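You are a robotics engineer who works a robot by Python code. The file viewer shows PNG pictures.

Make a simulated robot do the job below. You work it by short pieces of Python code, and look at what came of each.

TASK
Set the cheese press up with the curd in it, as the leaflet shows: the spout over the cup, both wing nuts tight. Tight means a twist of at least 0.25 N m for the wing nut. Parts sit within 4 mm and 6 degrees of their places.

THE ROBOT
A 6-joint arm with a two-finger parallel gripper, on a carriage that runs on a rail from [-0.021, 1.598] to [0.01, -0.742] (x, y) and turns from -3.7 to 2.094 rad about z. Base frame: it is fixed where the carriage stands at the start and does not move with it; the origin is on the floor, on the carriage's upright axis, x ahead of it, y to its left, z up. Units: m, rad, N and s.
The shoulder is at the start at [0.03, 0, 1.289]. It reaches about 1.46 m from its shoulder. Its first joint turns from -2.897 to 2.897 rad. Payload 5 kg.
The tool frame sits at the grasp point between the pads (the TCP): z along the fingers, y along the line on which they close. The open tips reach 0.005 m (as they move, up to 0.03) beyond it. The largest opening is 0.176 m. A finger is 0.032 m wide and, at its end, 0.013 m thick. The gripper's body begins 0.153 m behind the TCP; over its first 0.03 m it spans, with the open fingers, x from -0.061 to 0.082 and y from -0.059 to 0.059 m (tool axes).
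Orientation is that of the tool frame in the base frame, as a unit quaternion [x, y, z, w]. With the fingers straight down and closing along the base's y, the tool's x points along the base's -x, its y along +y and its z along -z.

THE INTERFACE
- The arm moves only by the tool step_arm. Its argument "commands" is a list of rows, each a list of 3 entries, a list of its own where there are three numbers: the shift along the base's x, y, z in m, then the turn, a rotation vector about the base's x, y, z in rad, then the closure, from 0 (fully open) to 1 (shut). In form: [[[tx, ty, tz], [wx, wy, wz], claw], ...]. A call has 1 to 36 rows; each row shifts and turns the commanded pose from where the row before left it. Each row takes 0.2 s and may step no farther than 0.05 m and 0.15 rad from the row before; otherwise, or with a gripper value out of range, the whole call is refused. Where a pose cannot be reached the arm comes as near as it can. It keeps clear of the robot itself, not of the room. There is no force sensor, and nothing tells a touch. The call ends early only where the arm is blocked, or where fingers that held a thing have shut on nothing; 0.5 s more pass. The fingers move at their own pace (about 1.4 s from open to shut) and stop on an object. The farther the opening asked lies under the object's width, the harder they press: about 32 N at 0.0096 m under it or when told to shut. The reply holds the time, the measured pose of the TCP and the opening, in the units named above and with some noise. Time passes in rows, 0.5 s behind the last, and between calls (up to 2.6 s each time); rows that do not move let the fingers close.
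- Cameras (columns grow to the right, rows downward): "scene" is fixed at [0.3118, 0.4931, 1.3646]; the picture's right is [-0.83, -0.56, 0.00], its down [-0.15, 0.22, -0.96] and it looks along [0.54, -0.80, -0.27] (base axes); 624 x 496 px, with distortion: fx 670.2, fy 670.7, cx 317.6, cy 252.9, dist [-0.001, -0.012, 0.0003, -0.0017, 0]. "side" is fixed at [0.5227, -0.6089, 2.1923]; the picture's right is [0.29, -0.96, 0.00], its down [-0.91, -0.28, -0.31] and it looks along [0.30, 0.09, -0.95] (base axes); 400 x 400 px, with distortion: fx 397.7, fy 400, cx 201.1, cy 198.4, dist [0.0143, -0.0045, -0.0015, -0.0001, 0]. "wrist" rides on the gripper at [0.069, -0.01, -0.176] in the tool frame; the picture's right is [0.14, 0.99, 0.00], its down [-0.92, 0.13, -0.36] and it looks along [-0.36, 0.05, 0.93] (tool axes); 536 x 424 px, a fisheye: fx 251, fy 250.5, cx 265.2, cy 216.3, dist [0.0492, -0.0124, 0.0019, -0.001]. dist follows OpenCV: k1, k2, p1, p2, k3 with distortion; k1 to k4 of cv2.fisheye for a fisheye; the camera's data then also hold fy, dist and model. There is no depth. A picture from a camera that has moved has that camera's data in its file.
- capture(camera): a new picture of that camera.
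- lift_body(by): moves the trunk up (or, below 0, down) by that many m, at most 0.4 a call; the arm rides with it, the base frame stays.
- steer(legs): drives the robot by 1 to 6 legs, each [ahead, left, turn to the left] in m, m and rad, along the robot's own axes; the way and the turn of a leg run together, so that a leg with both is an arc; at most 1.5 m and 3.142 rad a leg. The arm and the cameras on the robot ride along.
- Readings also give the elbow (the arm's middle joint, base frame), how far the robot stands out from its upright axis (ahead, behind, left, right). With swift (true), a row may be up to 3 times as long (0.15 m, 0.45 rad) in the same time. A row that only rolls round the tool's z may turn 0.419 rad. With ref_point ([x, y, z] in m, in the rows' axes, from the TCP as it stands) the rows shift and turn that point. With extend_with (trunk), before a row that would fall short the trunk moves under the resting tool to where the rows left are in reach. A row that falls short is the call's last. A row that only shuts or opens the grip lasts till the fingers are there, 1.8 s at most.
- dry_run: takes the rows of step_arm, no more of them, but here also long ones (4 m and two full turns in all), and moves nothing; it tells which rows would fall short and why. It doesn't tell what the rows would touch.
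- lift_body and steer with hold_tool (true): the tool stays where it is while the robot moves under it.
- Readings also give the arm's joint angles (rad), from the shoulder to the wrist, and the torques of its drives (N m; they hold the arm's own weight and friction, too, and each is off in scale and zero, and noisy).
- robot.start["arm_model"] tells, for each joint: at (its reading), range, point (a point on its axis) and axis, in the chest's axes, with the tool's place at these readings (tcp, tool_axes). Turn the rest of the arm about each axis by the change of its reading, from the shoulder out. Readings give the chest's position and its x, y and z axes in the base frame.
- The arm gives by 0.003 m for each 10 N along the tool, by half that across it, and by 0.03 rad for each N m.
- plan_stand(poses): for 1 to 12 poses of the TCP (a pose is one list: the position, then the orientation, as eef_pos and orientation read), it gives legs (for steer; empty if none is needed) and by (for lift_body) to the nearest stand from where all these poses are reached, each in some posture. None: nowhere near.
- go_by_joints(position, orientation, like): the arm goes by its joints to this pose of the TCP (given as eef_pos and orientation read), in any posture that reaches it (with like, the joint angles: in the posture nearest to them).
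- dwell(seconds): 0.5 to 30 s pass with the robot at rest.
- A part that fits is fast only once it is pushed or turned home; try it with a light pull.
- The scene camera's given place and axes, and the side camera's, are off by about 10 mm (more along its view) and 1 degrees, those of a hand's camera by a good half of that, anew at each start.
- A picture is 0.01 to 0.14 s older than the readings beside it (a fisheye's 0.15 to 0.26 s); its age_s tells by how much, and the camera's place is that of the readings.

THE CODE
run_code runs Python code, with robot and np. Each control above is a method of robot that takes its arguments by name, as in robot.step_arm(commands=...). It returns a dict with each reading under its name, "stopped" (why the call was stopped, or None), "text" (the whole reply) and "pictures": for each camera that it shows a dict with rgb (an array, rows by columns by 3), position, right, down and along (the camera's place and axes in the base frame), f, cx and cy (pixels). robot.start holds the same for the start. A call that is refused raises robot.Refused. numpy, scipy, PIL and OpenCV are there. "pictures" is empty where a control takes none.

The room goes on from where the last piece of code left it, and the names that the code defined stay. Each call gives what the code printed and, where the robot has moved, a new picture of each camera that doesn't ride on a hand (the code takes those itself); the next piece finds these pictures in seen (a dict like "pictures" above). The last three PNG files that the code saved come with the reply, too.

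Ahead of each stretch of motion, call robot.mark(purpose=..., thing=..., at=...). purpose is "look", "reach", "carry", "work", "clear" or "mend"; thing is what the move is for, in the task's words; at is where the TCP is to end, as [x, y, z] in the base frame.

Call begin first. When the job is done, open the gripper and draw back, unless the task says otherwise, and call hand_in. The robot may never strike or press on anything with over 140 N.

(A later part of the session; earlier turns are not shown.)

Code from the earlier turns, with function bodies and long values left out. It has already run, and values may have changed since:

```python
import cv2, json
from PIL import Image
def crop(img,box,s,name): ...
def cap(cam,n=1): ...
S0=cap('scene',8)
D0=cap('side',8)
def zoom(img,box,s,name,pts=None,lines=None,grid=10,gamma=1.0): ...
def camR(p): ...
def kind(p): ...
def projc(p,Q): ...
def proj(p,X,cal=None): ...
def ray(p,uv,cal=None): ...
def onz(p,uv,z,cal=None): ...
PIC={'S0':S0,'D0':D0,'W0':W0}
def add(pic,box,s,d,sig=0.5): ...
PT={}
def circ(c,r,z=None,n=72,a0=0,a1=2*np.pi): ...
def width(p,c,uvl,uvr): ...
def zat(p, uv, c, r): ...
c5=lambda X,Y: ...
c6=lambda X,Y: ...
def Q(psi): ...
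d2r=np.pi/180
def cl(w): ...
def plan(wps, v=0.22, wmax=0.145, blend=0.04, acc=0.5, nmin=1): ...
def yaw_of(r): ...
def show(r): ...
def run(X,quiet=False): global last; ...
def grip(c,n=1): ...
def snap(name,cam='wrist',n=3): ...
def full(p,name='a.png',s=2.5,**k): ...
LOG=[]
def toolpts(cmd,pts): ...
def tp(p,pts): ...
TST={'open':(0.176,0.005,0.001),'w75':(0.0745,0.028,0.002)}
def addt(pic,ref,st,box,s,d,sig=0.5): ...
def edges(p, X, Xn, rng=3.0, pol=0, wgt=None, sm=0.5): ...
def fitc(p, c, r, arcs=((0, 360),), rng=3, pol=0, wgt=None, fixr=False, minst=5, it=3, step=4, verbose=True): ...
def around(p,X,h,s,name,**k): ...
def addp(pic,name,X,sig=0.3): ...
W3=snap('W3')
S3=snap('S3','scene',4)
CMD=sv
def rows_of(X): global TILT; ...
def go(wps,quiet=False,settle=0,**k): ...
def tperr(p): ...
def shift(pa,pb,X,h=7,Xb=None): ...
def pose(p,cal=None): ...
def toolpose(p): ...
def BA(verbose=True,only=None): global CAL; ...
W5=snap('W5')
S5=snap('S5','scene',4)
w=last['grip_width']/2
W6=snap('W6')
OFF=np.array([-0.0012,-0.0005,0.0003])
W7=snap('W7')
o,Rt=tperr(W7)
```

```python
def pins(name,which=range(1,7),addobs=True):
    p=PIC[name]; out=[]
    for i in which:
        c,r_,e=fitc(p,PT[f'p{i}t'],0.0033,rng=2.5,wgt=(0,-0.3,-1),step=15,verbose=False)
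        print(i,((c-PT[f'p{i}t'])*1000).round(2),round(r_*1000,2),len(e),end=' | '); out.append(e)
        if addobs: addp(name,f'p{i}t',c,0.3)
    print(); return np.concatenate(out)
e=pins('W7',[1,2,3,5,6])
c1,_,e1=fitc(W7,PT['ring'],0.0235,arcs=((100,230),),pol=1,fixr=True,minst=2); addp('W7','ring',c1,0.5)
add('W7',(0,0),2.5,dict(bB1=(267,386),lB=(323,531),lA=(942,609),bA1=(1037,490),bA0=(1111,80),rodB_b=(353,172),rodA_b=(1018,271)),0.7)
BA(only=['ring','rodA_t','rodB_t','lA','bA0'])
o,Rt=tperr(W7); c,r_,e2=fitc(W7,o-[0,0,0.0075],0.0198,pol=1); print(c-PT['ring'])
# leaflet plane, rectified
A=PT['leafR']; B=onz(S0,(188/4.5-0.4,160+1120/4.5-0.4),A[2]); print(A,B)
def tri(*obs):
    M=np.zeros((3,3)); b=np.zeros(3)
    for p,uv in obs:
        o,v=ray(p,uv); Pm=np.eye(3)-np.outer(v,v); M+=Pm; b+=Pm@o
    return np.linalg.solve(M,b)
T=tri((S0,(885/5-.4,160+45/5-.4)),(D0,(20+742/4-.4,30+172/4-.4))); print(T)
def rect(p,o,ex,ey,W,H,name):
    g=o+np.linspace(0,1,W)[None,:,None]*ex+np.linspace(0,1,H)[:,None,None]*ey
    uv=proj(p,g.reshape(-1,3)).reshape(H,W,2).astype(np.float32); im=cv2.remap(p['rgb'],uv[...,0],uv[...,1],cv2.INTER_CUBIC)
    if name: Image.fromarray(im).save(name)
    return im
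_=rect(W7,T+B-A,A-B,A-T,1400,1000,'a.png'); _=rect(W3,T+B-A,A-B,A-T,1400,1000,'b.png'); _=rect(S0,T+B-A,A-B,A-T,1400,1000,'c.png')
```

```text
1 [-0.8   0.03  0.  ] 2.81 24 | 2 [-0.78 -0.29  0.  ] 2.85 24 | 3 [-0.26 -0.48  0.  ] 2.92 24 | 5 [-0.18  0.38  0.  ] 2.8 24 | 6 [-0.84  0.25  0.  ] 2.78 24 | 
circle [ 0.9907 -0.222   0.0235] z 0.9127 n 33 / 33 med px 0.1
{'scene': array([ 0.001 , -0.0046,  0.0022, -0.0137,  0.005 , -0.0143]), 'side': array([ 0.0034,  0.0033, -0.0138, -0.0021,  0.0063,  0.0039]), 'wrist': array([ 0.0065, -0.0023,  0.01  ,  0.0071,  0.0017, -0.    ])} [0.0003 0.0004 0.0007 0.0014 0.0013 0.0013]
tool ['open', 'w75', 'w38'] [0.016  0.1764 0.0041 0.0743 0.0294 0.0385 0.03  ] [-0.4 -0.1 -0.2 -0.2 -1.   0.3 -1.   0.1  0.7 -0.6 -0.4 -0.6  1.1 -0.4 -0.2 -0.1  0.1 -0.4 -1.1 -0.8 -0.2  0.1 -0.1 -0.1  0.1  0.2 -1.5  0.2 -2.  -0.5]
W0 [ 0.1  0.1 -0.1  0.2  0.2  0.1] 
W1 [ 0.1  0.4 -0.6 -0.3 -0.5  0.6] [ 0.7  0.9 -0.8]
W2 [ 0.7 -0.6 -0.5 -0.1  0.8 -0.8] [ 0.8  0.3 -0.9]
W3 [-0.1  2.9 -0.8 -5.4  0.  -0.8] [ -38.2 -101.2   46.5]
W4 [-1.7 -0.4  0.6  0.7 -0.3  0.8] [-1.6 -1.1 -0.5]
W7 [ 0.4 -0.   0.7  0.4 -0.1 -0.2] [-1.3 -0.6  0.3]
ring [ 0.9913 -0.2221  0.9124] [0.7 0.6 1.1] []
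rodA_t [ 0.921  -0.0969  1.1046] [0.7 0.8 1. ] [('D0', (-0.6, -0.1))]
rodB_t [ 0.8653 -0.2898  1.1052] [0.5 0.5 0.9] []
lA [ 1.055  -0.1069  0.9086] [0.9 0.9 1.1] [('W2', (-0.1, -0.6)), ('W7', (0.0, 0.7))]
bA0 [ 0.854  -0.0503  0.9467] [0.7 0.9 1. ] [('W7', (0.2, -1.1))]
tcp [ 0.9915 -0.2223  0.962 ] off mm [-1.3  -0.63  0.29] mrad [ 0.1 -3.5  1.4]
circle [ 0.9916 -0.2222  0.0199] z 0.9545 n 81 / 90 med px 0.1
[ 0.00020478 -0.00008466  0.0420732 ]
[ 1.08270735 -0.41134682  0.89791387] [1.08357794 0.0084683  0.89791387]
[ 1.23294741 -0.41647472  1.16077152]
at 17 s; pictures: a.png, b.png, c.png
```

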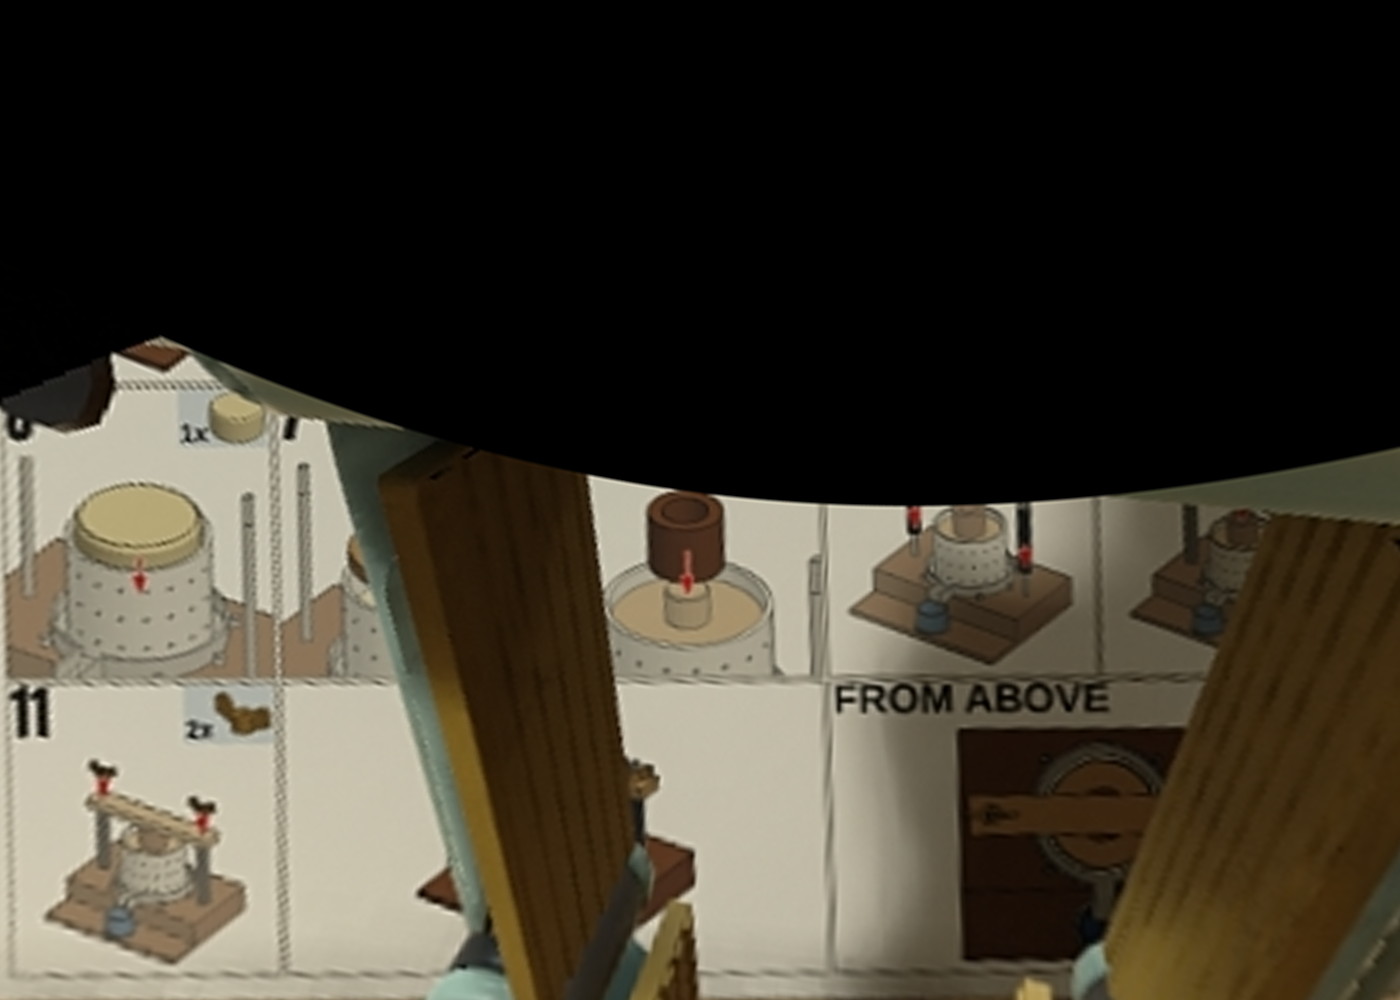

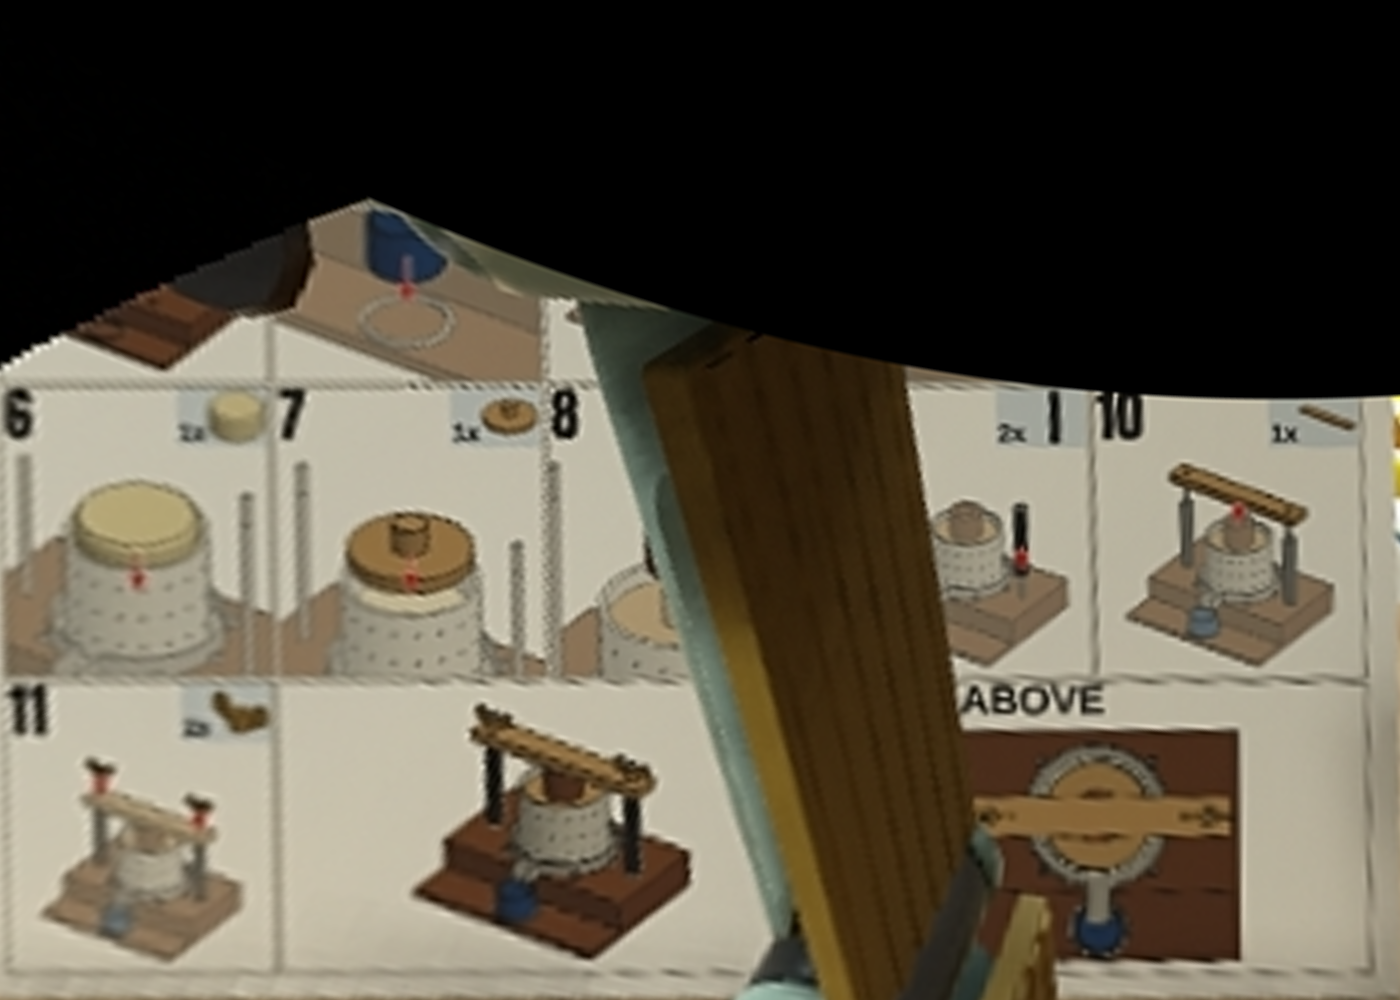

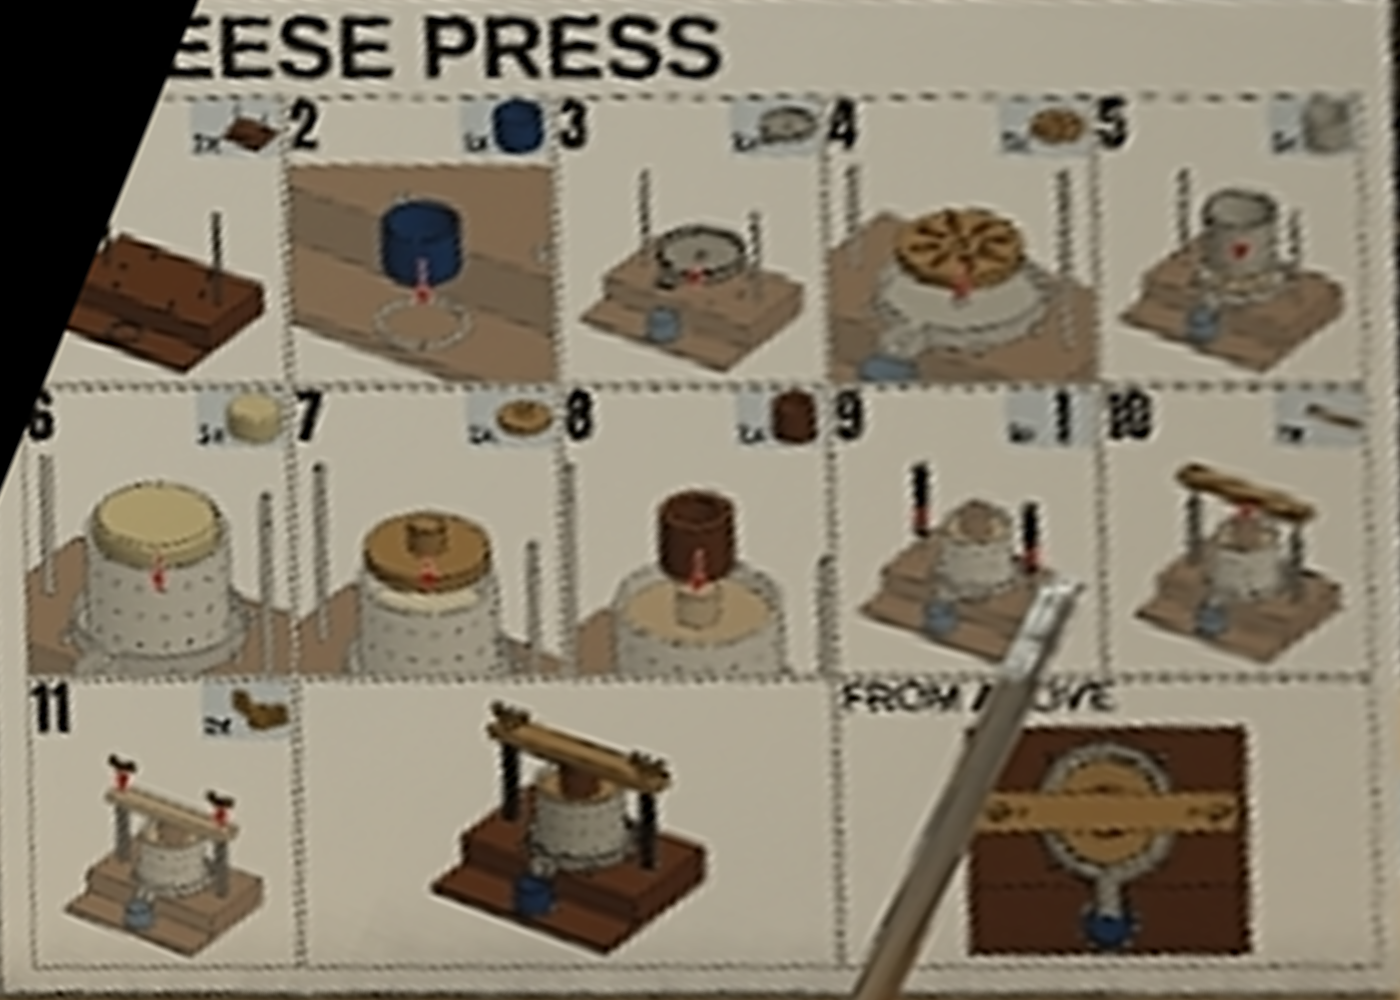

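```python
def tipz(w): return 0.0302-0.093+np.sqrt(0.093**2-(w/2-0.024)**2)
go([((0.9926,-0.2216,0.945),)],v=0.04,acc=0.15)
robot.mark(purpose='clear',thing='cup',at=[1.0,-0.215,1.09])
grip(cl(0.062))
W8=snap('W8'); o,Rt=tperr(W8); e=pins('W8',[1,2,5,6],False); c,r_,e2=fitc(W8,o-[0,0,0.0075],0.0198,pol=1); print(c-PT['ring'],Rt.T@(c-o))
around(W8,o-[0,0,0.02],60,9,'c.png')
go([((0.9926,-0.2216,1.01),),((1.0,-0.215,1.09),-58,cl(0.156))],v=0.2,acc=0.4,blend=0.02)
W9=snap('W9'); full(W9,pts=proj(W9,np.array(list(PT.values()))))
```

```text
t 18.1 cmd [ 0.9926 -0.2216  0.945 ] -16.0 err mm [-1.1  0.3  2.9] mrad [ 3.7 -2.5  0.3] w 0.0434 q [0.229, 1.093, 0.0, 1.176, 0.003, 0.871, 0.047] tau [-1.48, -74.34, 1.48, -14.5, -0.11, -0.61, 0.02] chest [-0.0013, 0.0009, 1.2889] 
t 18.9 cmd [ 0.9926 -0.2216  0.945 ] -16.0 err mm [-2.3 -0.6 -0.6] mrad [ 4.  -0.6  0.3] w 0.062 q [0.229, 1.096, 0.0, 1.176, 0.003, 0.871, 0.047] tau [-1.75, -81.43, 1.67, -16.32, -0.09, 0.05, -0.02] chest [-0.0008, 0.0008, 1.2887] 
tcp [ 0.9914 -0.2228  0.9461] off mm [-1.21 -1.17  1.15] mrad [ 2.7 -1.1  2.3]
1 [ 0.39 -0.    0.  ] 2.84 24 | 2 [-0.29  0.51  0.  ] 2.93 24 | 5 [-0.69 -1.65  0.  ] 2.87 24 | 6 [ 0.08 -1.49  0.  ] 2.89 24 | 
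circle [ 0.9928 -0.2229  0.0203] z 0.9386 n 88 / 90 med px 0.12
[ 0.00143789 -0.00079581  0.02623675] [-0.00137109  0.00023693  0.0075011 ]
c.png box (196, 153) s 9
t 21.2 cmd [ 1.    -0.215  1.09 ] -58.0 err mm [-0.5 -0.5  0.2] mrad [-5.4 -1.6 -2.7] w 0.1558 q [0.218, 0.97, 0.0, 1.122, -0.003, 1.044, 0.798] tau [-1.26, -79.25, 1.83, -17.64, 0.04, 0.0, 0.0] chest [-0.0008, 0.0008, 1.2887]
at 21 s; pictures: scene, side, c.png, a.png
```

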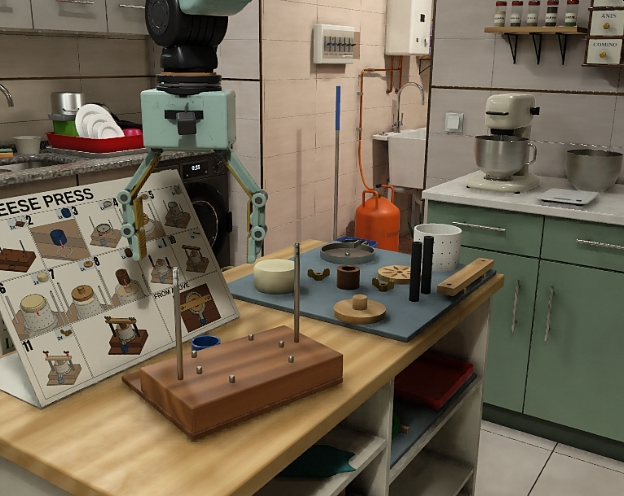

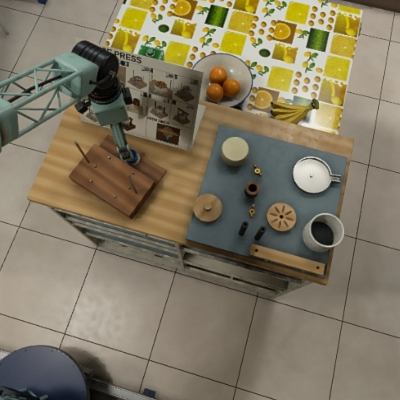

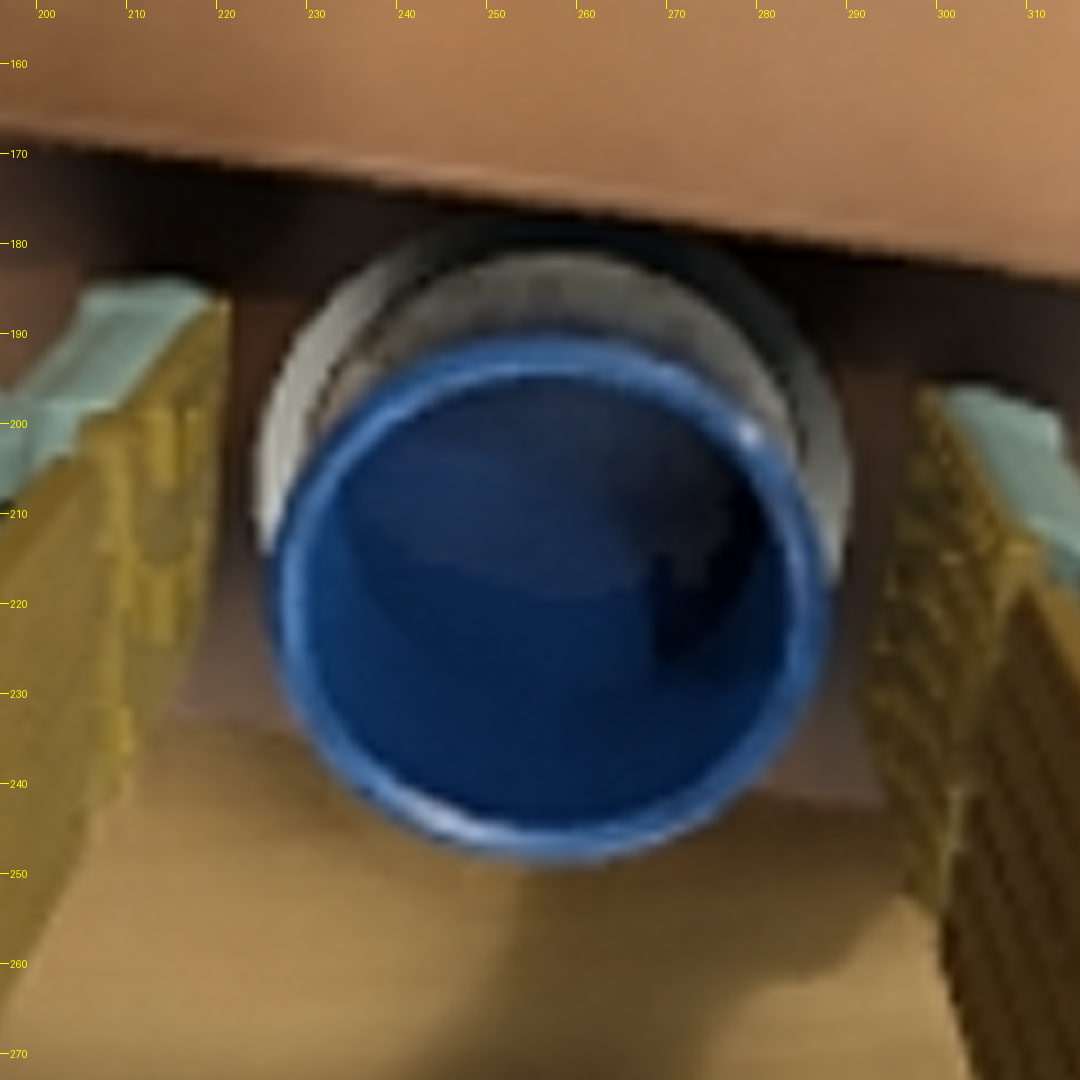

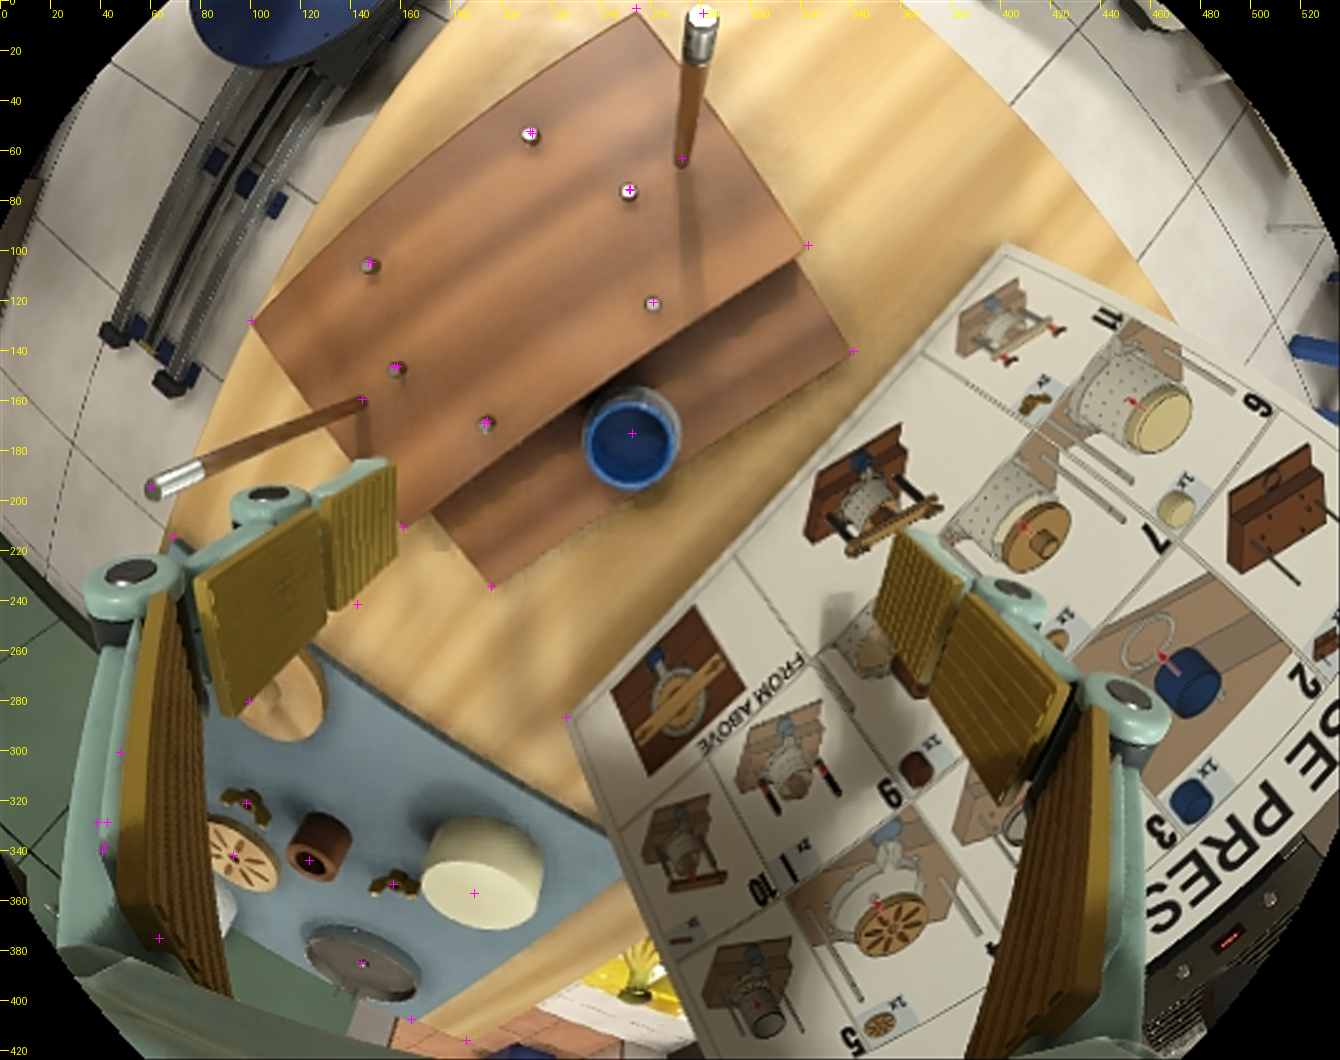

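```python
S9=snap('S9','scene',4); D9=snap('D9','side',4)
e=pins('W9'); e=pins('W8',[1,2,5,6])
z0=np.array([0.9914,-0.2222,0.941])
for k in ('W8','W9'):
    c,r_,e=fitc(PIC[k],z0,0.0199,pol=1); addp(k,'cup2',c,0.2)
c,r_,e=fitc(S9,z0,0.0199,pol=1,rng=2,fixr=True); addp('S9','cup2',c,0.3)
around(S9,z0,25,18,'a.png',pts=e)
z1=np.array([0.9235,-0.4016,0.9286])
for k in ('W3','W4'):
    c,r_,e=fitc(PIC[k],z1,0.0199,pol=1); addp(k,'cup1',c,0.2)
c,r_,e=fitc(S3,z1,0.0199,arcs=((90,330),),pol=1,rng=2,fixr=True); addp('S3','cup1',c,0.3)
zoom(W9['rgb'],(40,0,360,250),4.5,'b.png')
zoom(S9['rgb'],(110,350,230,450),11,'c.png')
BA(only=['cup','cup1','cup2','ring','lA','lB','bA0','leafR','mat0'])
```

```text
1 [ 0.03 -1.    0.  ] 2.67 24 | 2 [ 0.03 -1.1   0.  ] 2.86 24 | 3 [-0.03 -1.19  0.  ] 2.97 24 | 4 [ 0.17 -1.6   0.  ] 2.74 24 | 5 [ 0.35 -1.02  0.  ] 2.58 24 | 6 [ 0.06 -0.91  0.  ] 2.6 22 | 
1 [ 0.39 -0.    0.  ] 2.84 24 | 2 [-0.29  0.51  0.  ] 2.93 24 | 5 [-0.69 -1.65  0.  ] 2.87 24 | 6 [ 0.08 -1.49  0.  ] 2.89 24 | 
circle [ 0.9919 -0.2227  0.02  ] z 0.941 n 88 / 90 med px 0.11
circle [ 0.9918 -0.2224  0.0199] z 0.941 n 90 / 90 med px 0.1
circle [ 0.9899 -0.2202  0.0199] z 0.941 n 87 / 90 med px 0.2
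a.png box (180, 315) s 18
circle [ 0.9233 -0.4011  0.0198] z 0.9286 n 87 / 90 med px 0.11
circle [ 0.9233 -0.4016  0.0198] z 0.9286 n 81 / 90 med px 0.1
circle [ 0.9239 -0.4006  0.0199] z 0.9286 n 60 / 60 med px 0.2
{'scene': array([ 0.001 , -0.0054,  0.0035, -0.0142,  0.0051, -0.0142]), 'side': array([ 0.0033,  0.0034, -0.0131, -0.002 ,  0.0065,  0.0041]), 'wrist': array([ 0.0065, -0.0024,  0.0101,  0.0065,  0.0017,  0.0003])} [0.0003 0.0004 0.0007 0.0013 0.0012 0.0012]
tool ['open', 'w75', 'w38'] [0.016  0.1764 0.0042 0.0742 0.0293 0.0385 0.03  ] [-0.4  0.  -0.2 -0.1 -0.9  0.2 -0.9 -0.   0.7 -0.5 -0.4 -0.5  1.2 -0.4 -0.1 -0.1  0.1 -0.4 -1.2 -0.7 -0.2  0.1 -0.  -0.2  0.1  0.1 -1.6  0.2 -2.1 -0.5]
W0 [ 0.1  0.2 -0.2  0.2  0.2  0.1] 
W1 [ 0.2  0.3 -0.5 -0.3 -0.4  0.6] [ 0.8  0.8 -0.7]
W2 [ 0.7 -0.7 -0.2 -0.1  0.7 -0.7] [ 0.8  0.1 -0.6]
W3 [-0.   2.6 -0.4 -5.4  0.2 -0.4] [ -38.2 -101.6   46.9]
W4 [-1.7 -0.5  1.   0.7 -0.3  0.9] [-1.6 -1.2 -0.1]
W7 [ 0.4 -0.5  1.2  0.3 -0.1  0.1] [-1.3 -1.1  0.7]
W9 [-0.2  0.5  0.2  0.1  0.1 -0.5] [-0.5 -0.3 -0.8]
W8 [ 0.   0.3 -1.7 -0.  -0.1 -0.1] [-1.2 -0.9 -0.5]
cup [ 0.9218 -0.4114  0.9289] [0.6 0.5 1.3] []
cup1 [ 0.9235 -0.4016  0.9286] [0.5 0.5 1. ] []
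cup2 [ 0.9916 -0.2223  0.9402] [0.5 0.5 1. ] []
ring [ 0.9913 -0.2226  0.9131] [0.6 0.5 1. ] []
lA [ 1.0549 -0.1075  0.9092] [0.7 0.8 1.1] [('S0', (0.0, -0.5)), ('W2', (-0.1, -0.6)), ('W7', (0.0, 0.7))]
lB [ 0.9841 -0.3534  0.9094] [0.7 0.6 1.2] [('W0', (0.3, 0.6)), ('W7', (0.7, -0.2))]
bA0 [ 0.8541 -0.051   0.9472] [0.6 0.8 0.9] [('W7', (0.2, -1.1))]
leafR [ 1.0827 -0.4116  0.8982] [1.1 0.8 1.3] [('W2', (-0.0, -0.8))]
mat0 [ 0.7729 -0.4878  0.9066] [0.6 0.6 1.1] [('W3', (-1.6, -0.2))]
at 21 s; pictures: a.png, b.png, c.png
```

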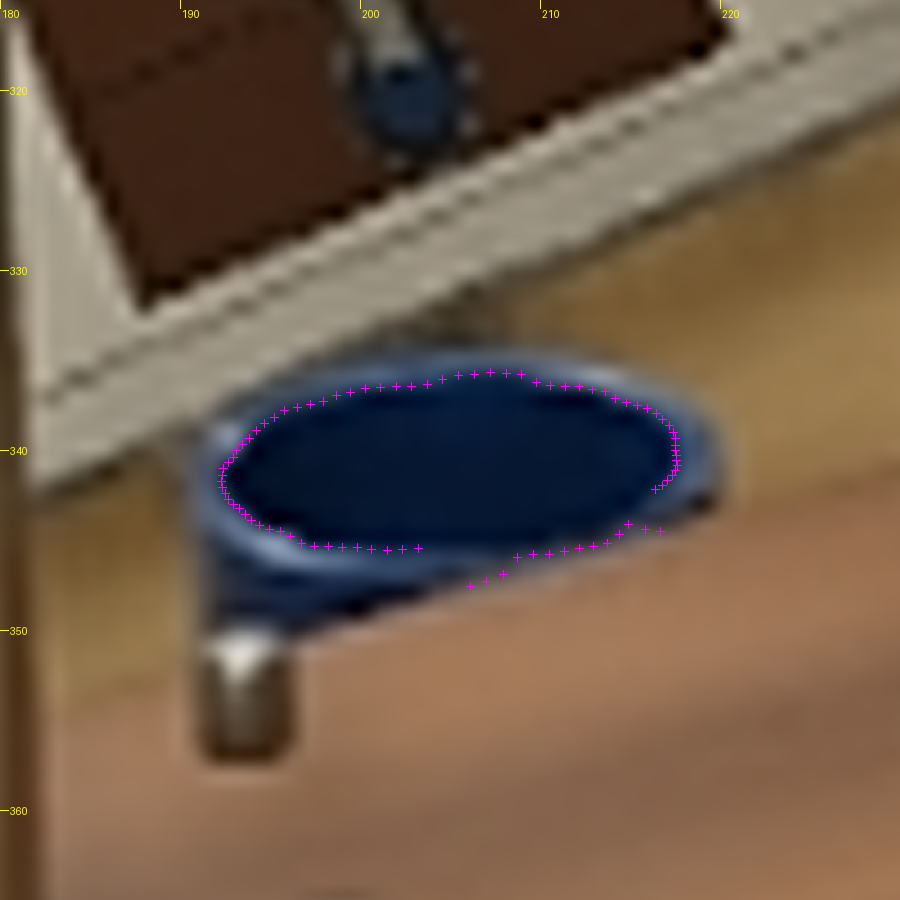

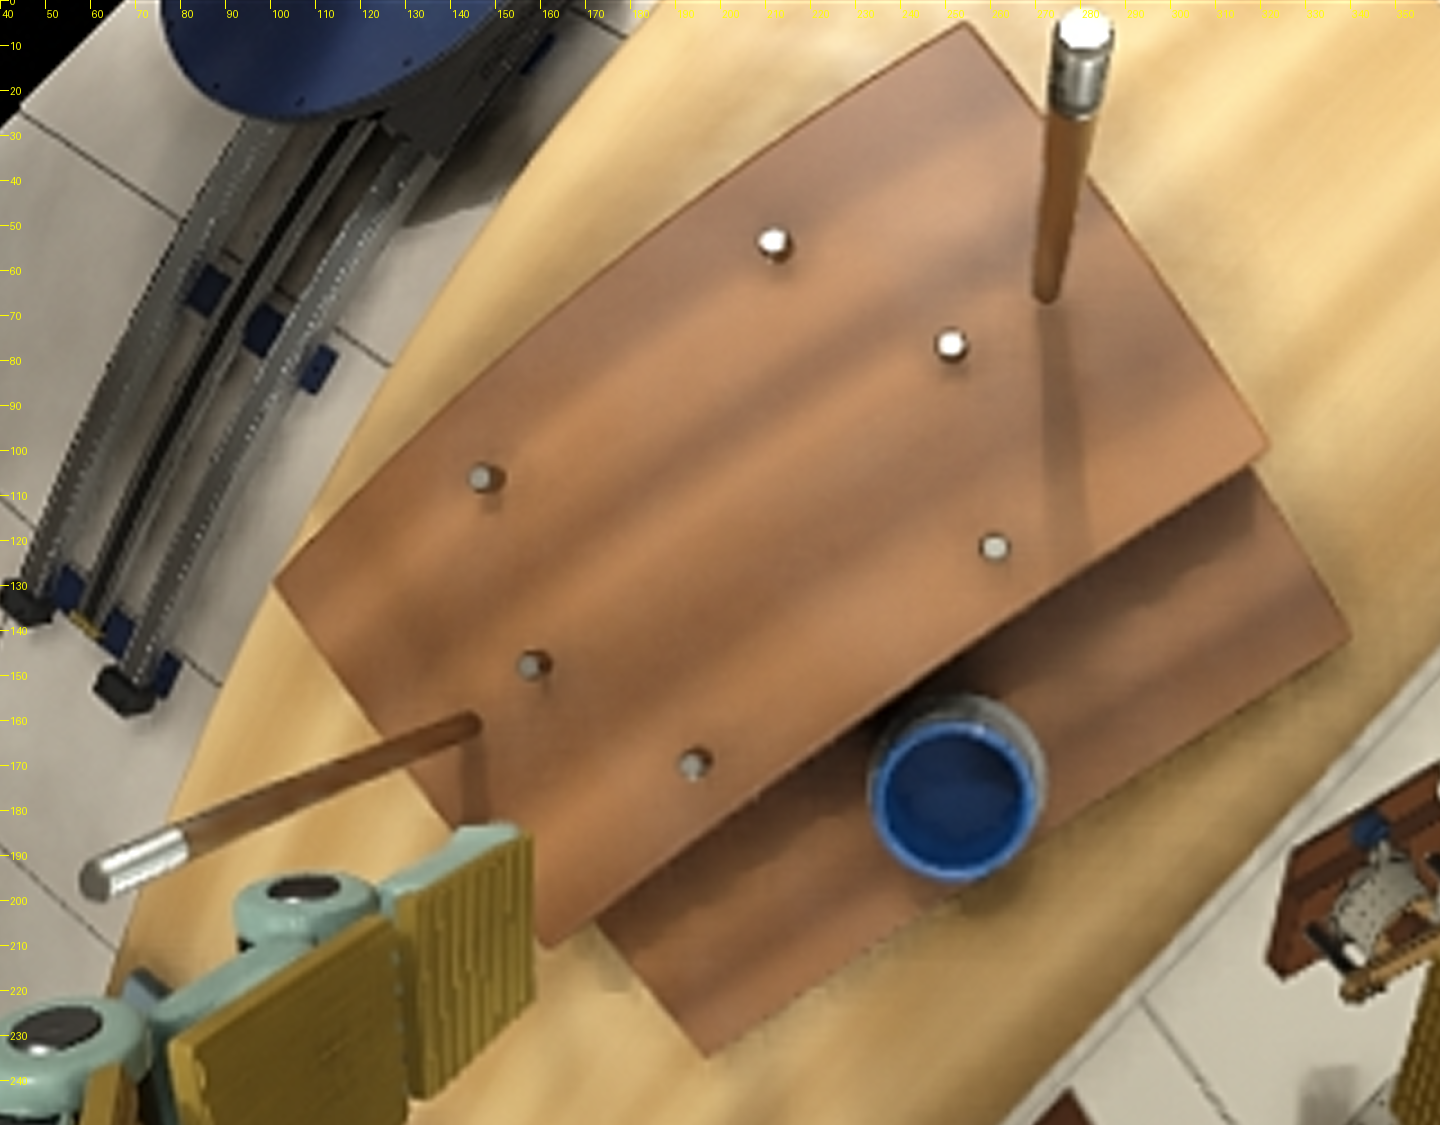

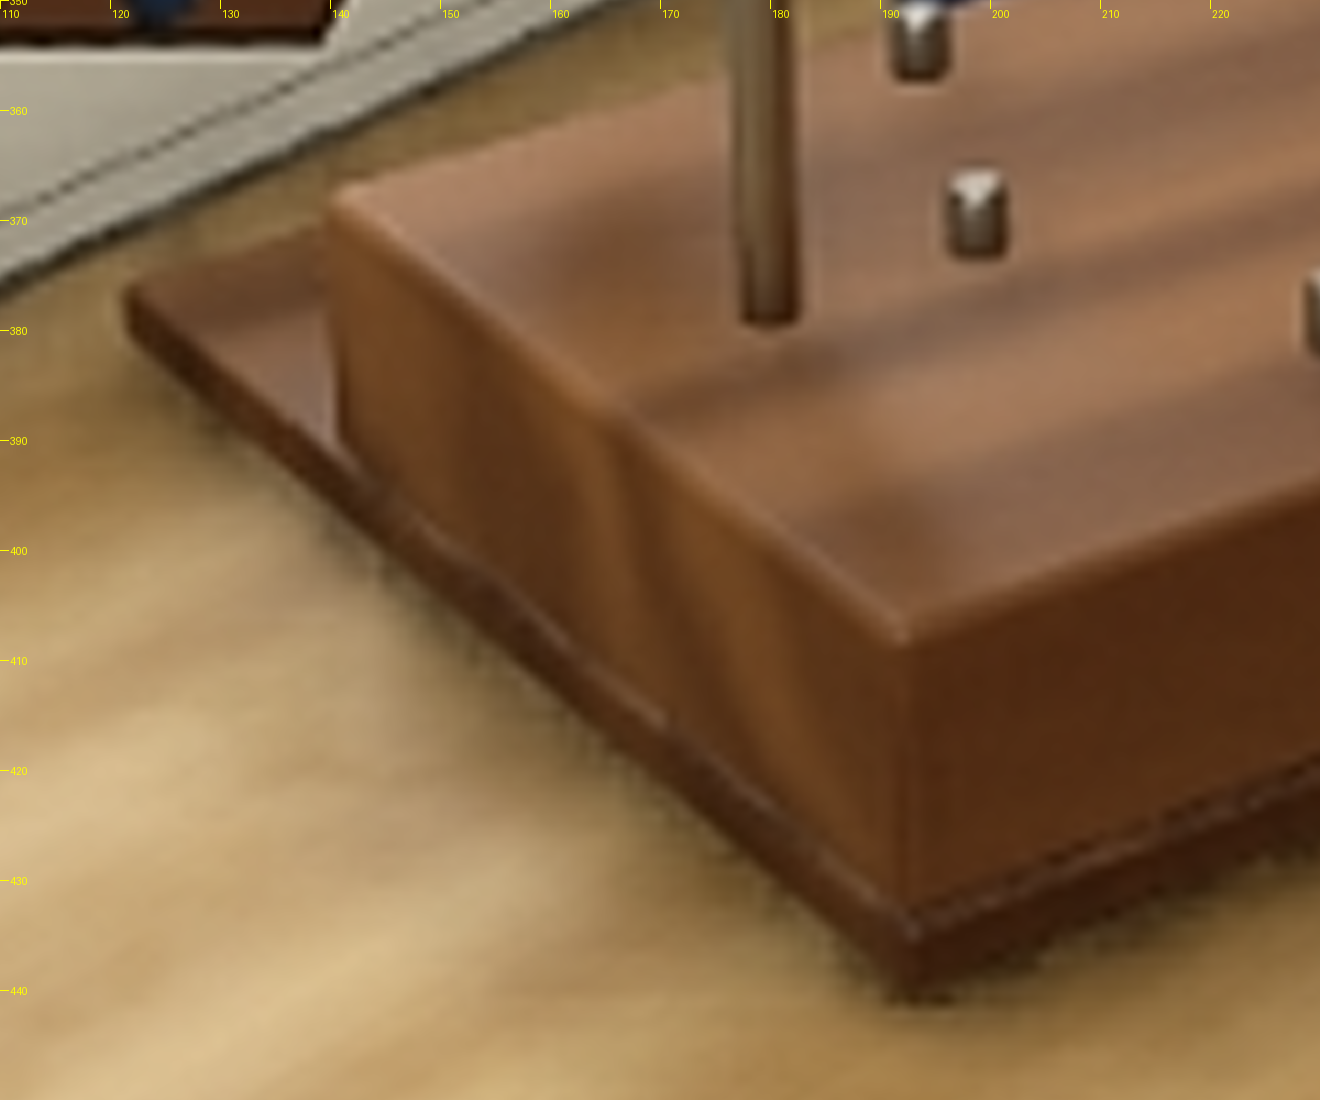

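```python
add('W9',(40,0),4.5,dict(rodB_t=(95,881),rodA_t=(1085,30),rodB_b=(468,724),rodA_b=(1046,291),bB0=(272,581),bA0=(965,21),bA1=(1271,446),bB1=(547,951),lA=(1353,636),lB=(706,1059)),0.4)
TST['w156']=(0.1558,tipz(0.1558),0.003)
addt('W9','W9','w156',(40,0),4.5,{(1,-1):(533,835),(-1,-1):(535,998)},0.5)
BA(only=['rodA_t','rodB_t']); print(tipz(0.1558))
robot.mark(purpose='reach',thing='drip tray with the spout',at=[1.108,-0.842,0.932])
r=robot.steer(legs=[[0.0086,-0.65,0]]); print(r['text'])
```

```text
{'scene': array([ 0.0006, -0.006 ,  0.0037, -0.0148,  0.0055, -0.0144]), 'side': array([ 0.0037,  0.0031, -0.0128, -0.0023,  0.0062,  0.0045]), 'wrist': array([ 0.0064, -0.0022,  0.0102,  0.0072,  0.0022,  0.0007])} [0.0003 0.0003 0.0007 0.0012 0.0011 0.0012]
tool ['open', 'w75', 'w38', 'w156'] [0.0159 0.1763 0.0042 0.0742 0.0293 0.0385 0.03   0.156  0.0122] [-0.5  0.3 -0.3 -0.2 -1.   0.2 -0.8 -0.3  0.6 -0.3 -0.4 -0.7  1.1 -0.2 -0.1 -0.3  0.2 -0.4 -1.2 -0.7 -0.3  0.3 -0.1 -0.   0.2 -0.1 -1.6  0.2 -2.1 -0.5  0.4 -2.2  0.   1.8]
W0 [ 0.2  0.2 -0.1  0.2  0.   0.1] 
W1 [ 0.3  0.3 -0.6 -0.4 -0.5  0.5] [ 0.8  0.8 -0.8]
W2 [ 0.7 -0.7 -0.3 -0.2  0.8 -0.7] [ 0.8  0.1 -0.7]
W3 [ 0.1  2.6 -0.6 -5.7  0.5 -0.5] [ -38.1 -101.6   46.8]
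W4 [-1.7 -0.4  0.8  0.6 -0.3  0.9] [-1.6 -1.2 -0.3]
W7 [ 0.4 -0.5  1.1  0.2 -0.1  0. ] [-1.3 -1.1  0.7]
W9 [-0.3  0.4  0.5  0.5 -0.2 -0.5] [-0.6 -0.3 -0.5]
W8 [-0.   0.3 -1.7  0.  -0.1 -0.1] [-1.2 -0.9 -0.6]
rodA_t [ 0.9212 -0.0974  1.1049] [0.5 0.6 0.9] [('D0', (-0.7, -0.1))]
rodB_t [ 0.8655 -0.2901  1.1052] [0.4 0.4 0.8] []
0.01298779585131106
clock: 25.2
eef_pos: [1.0088, -0.8614, 1.09]
orientation: [0.484, 0.875, 0.0, -0.001]
grip_width: 0.1566
joint angles: [0.22, 0.974, 0.0, 1.117, 0.0, 1.052, 0.792]
joint torques: [-1.0, -77.99, 1.48, -17.76, 0.08, -0.01, -0.04]
elbow: [0.5869, -0.7682, 1.6154]
trunk travel left (down, up): [-0.256, 0.094]
robot x, y, heading: [0.0108, -0.6455, 0.004]
stands out: [1.097, 0.247, 2.476, 0.327]
chest position: [0.0072, -0.6457, 1.2886]
chest axes: [[1.0, 0.0016, 0.0001], [-0.0016, 1.0, 0.0], [-0.0001, 0.0, 1.0]]
at 25 s; pictures: scene, side
```

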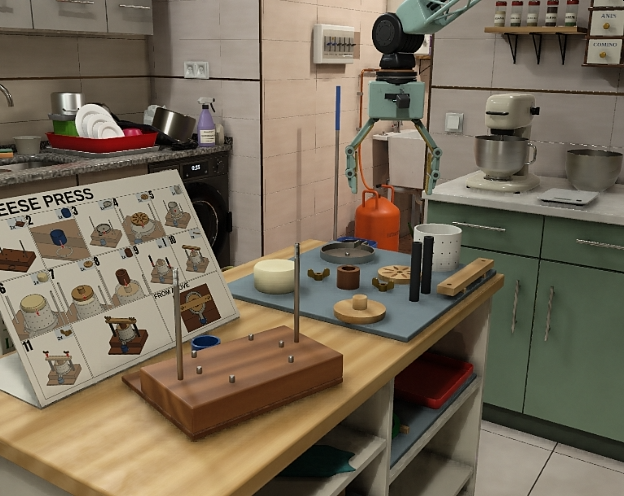

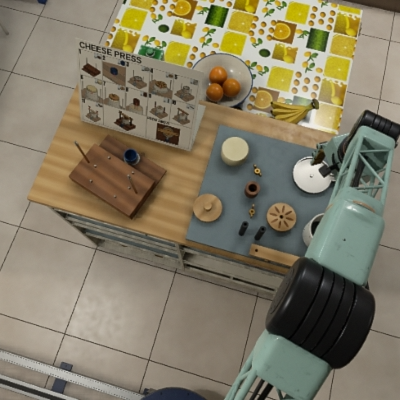

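```python
last=r; CMD.update(p=np.array([1.0085,-0.862,1.09]),psi=-58*d2r); LOG.append((dict(CMD),{k:v for k,v in r.items() if k!='pictures'}))
W10=snap('W10'); S10=snap('S10','scene',4); o,Rt=tperr(W10)
full(W10,pts=proj(W10,np.array(list(PT.values()))))
around(S10,o+[0,0,0.05],(70,60),9,'b.png',pts=proj(S10,tp(W10,[[sx*.016,sy*0.078,z] for sx in(-1,1) for sy in(-1,1) for z in (0.0125,)])))
```

```text
tcp [ 1.0083 -0.8615  1.0897] off mm [-0.24  0.47 -0.34] mrad [-1.1 -0.1  1.9]
b.png box (322, 103) s 9
at 25 s; pictures: a.png, b.png
```

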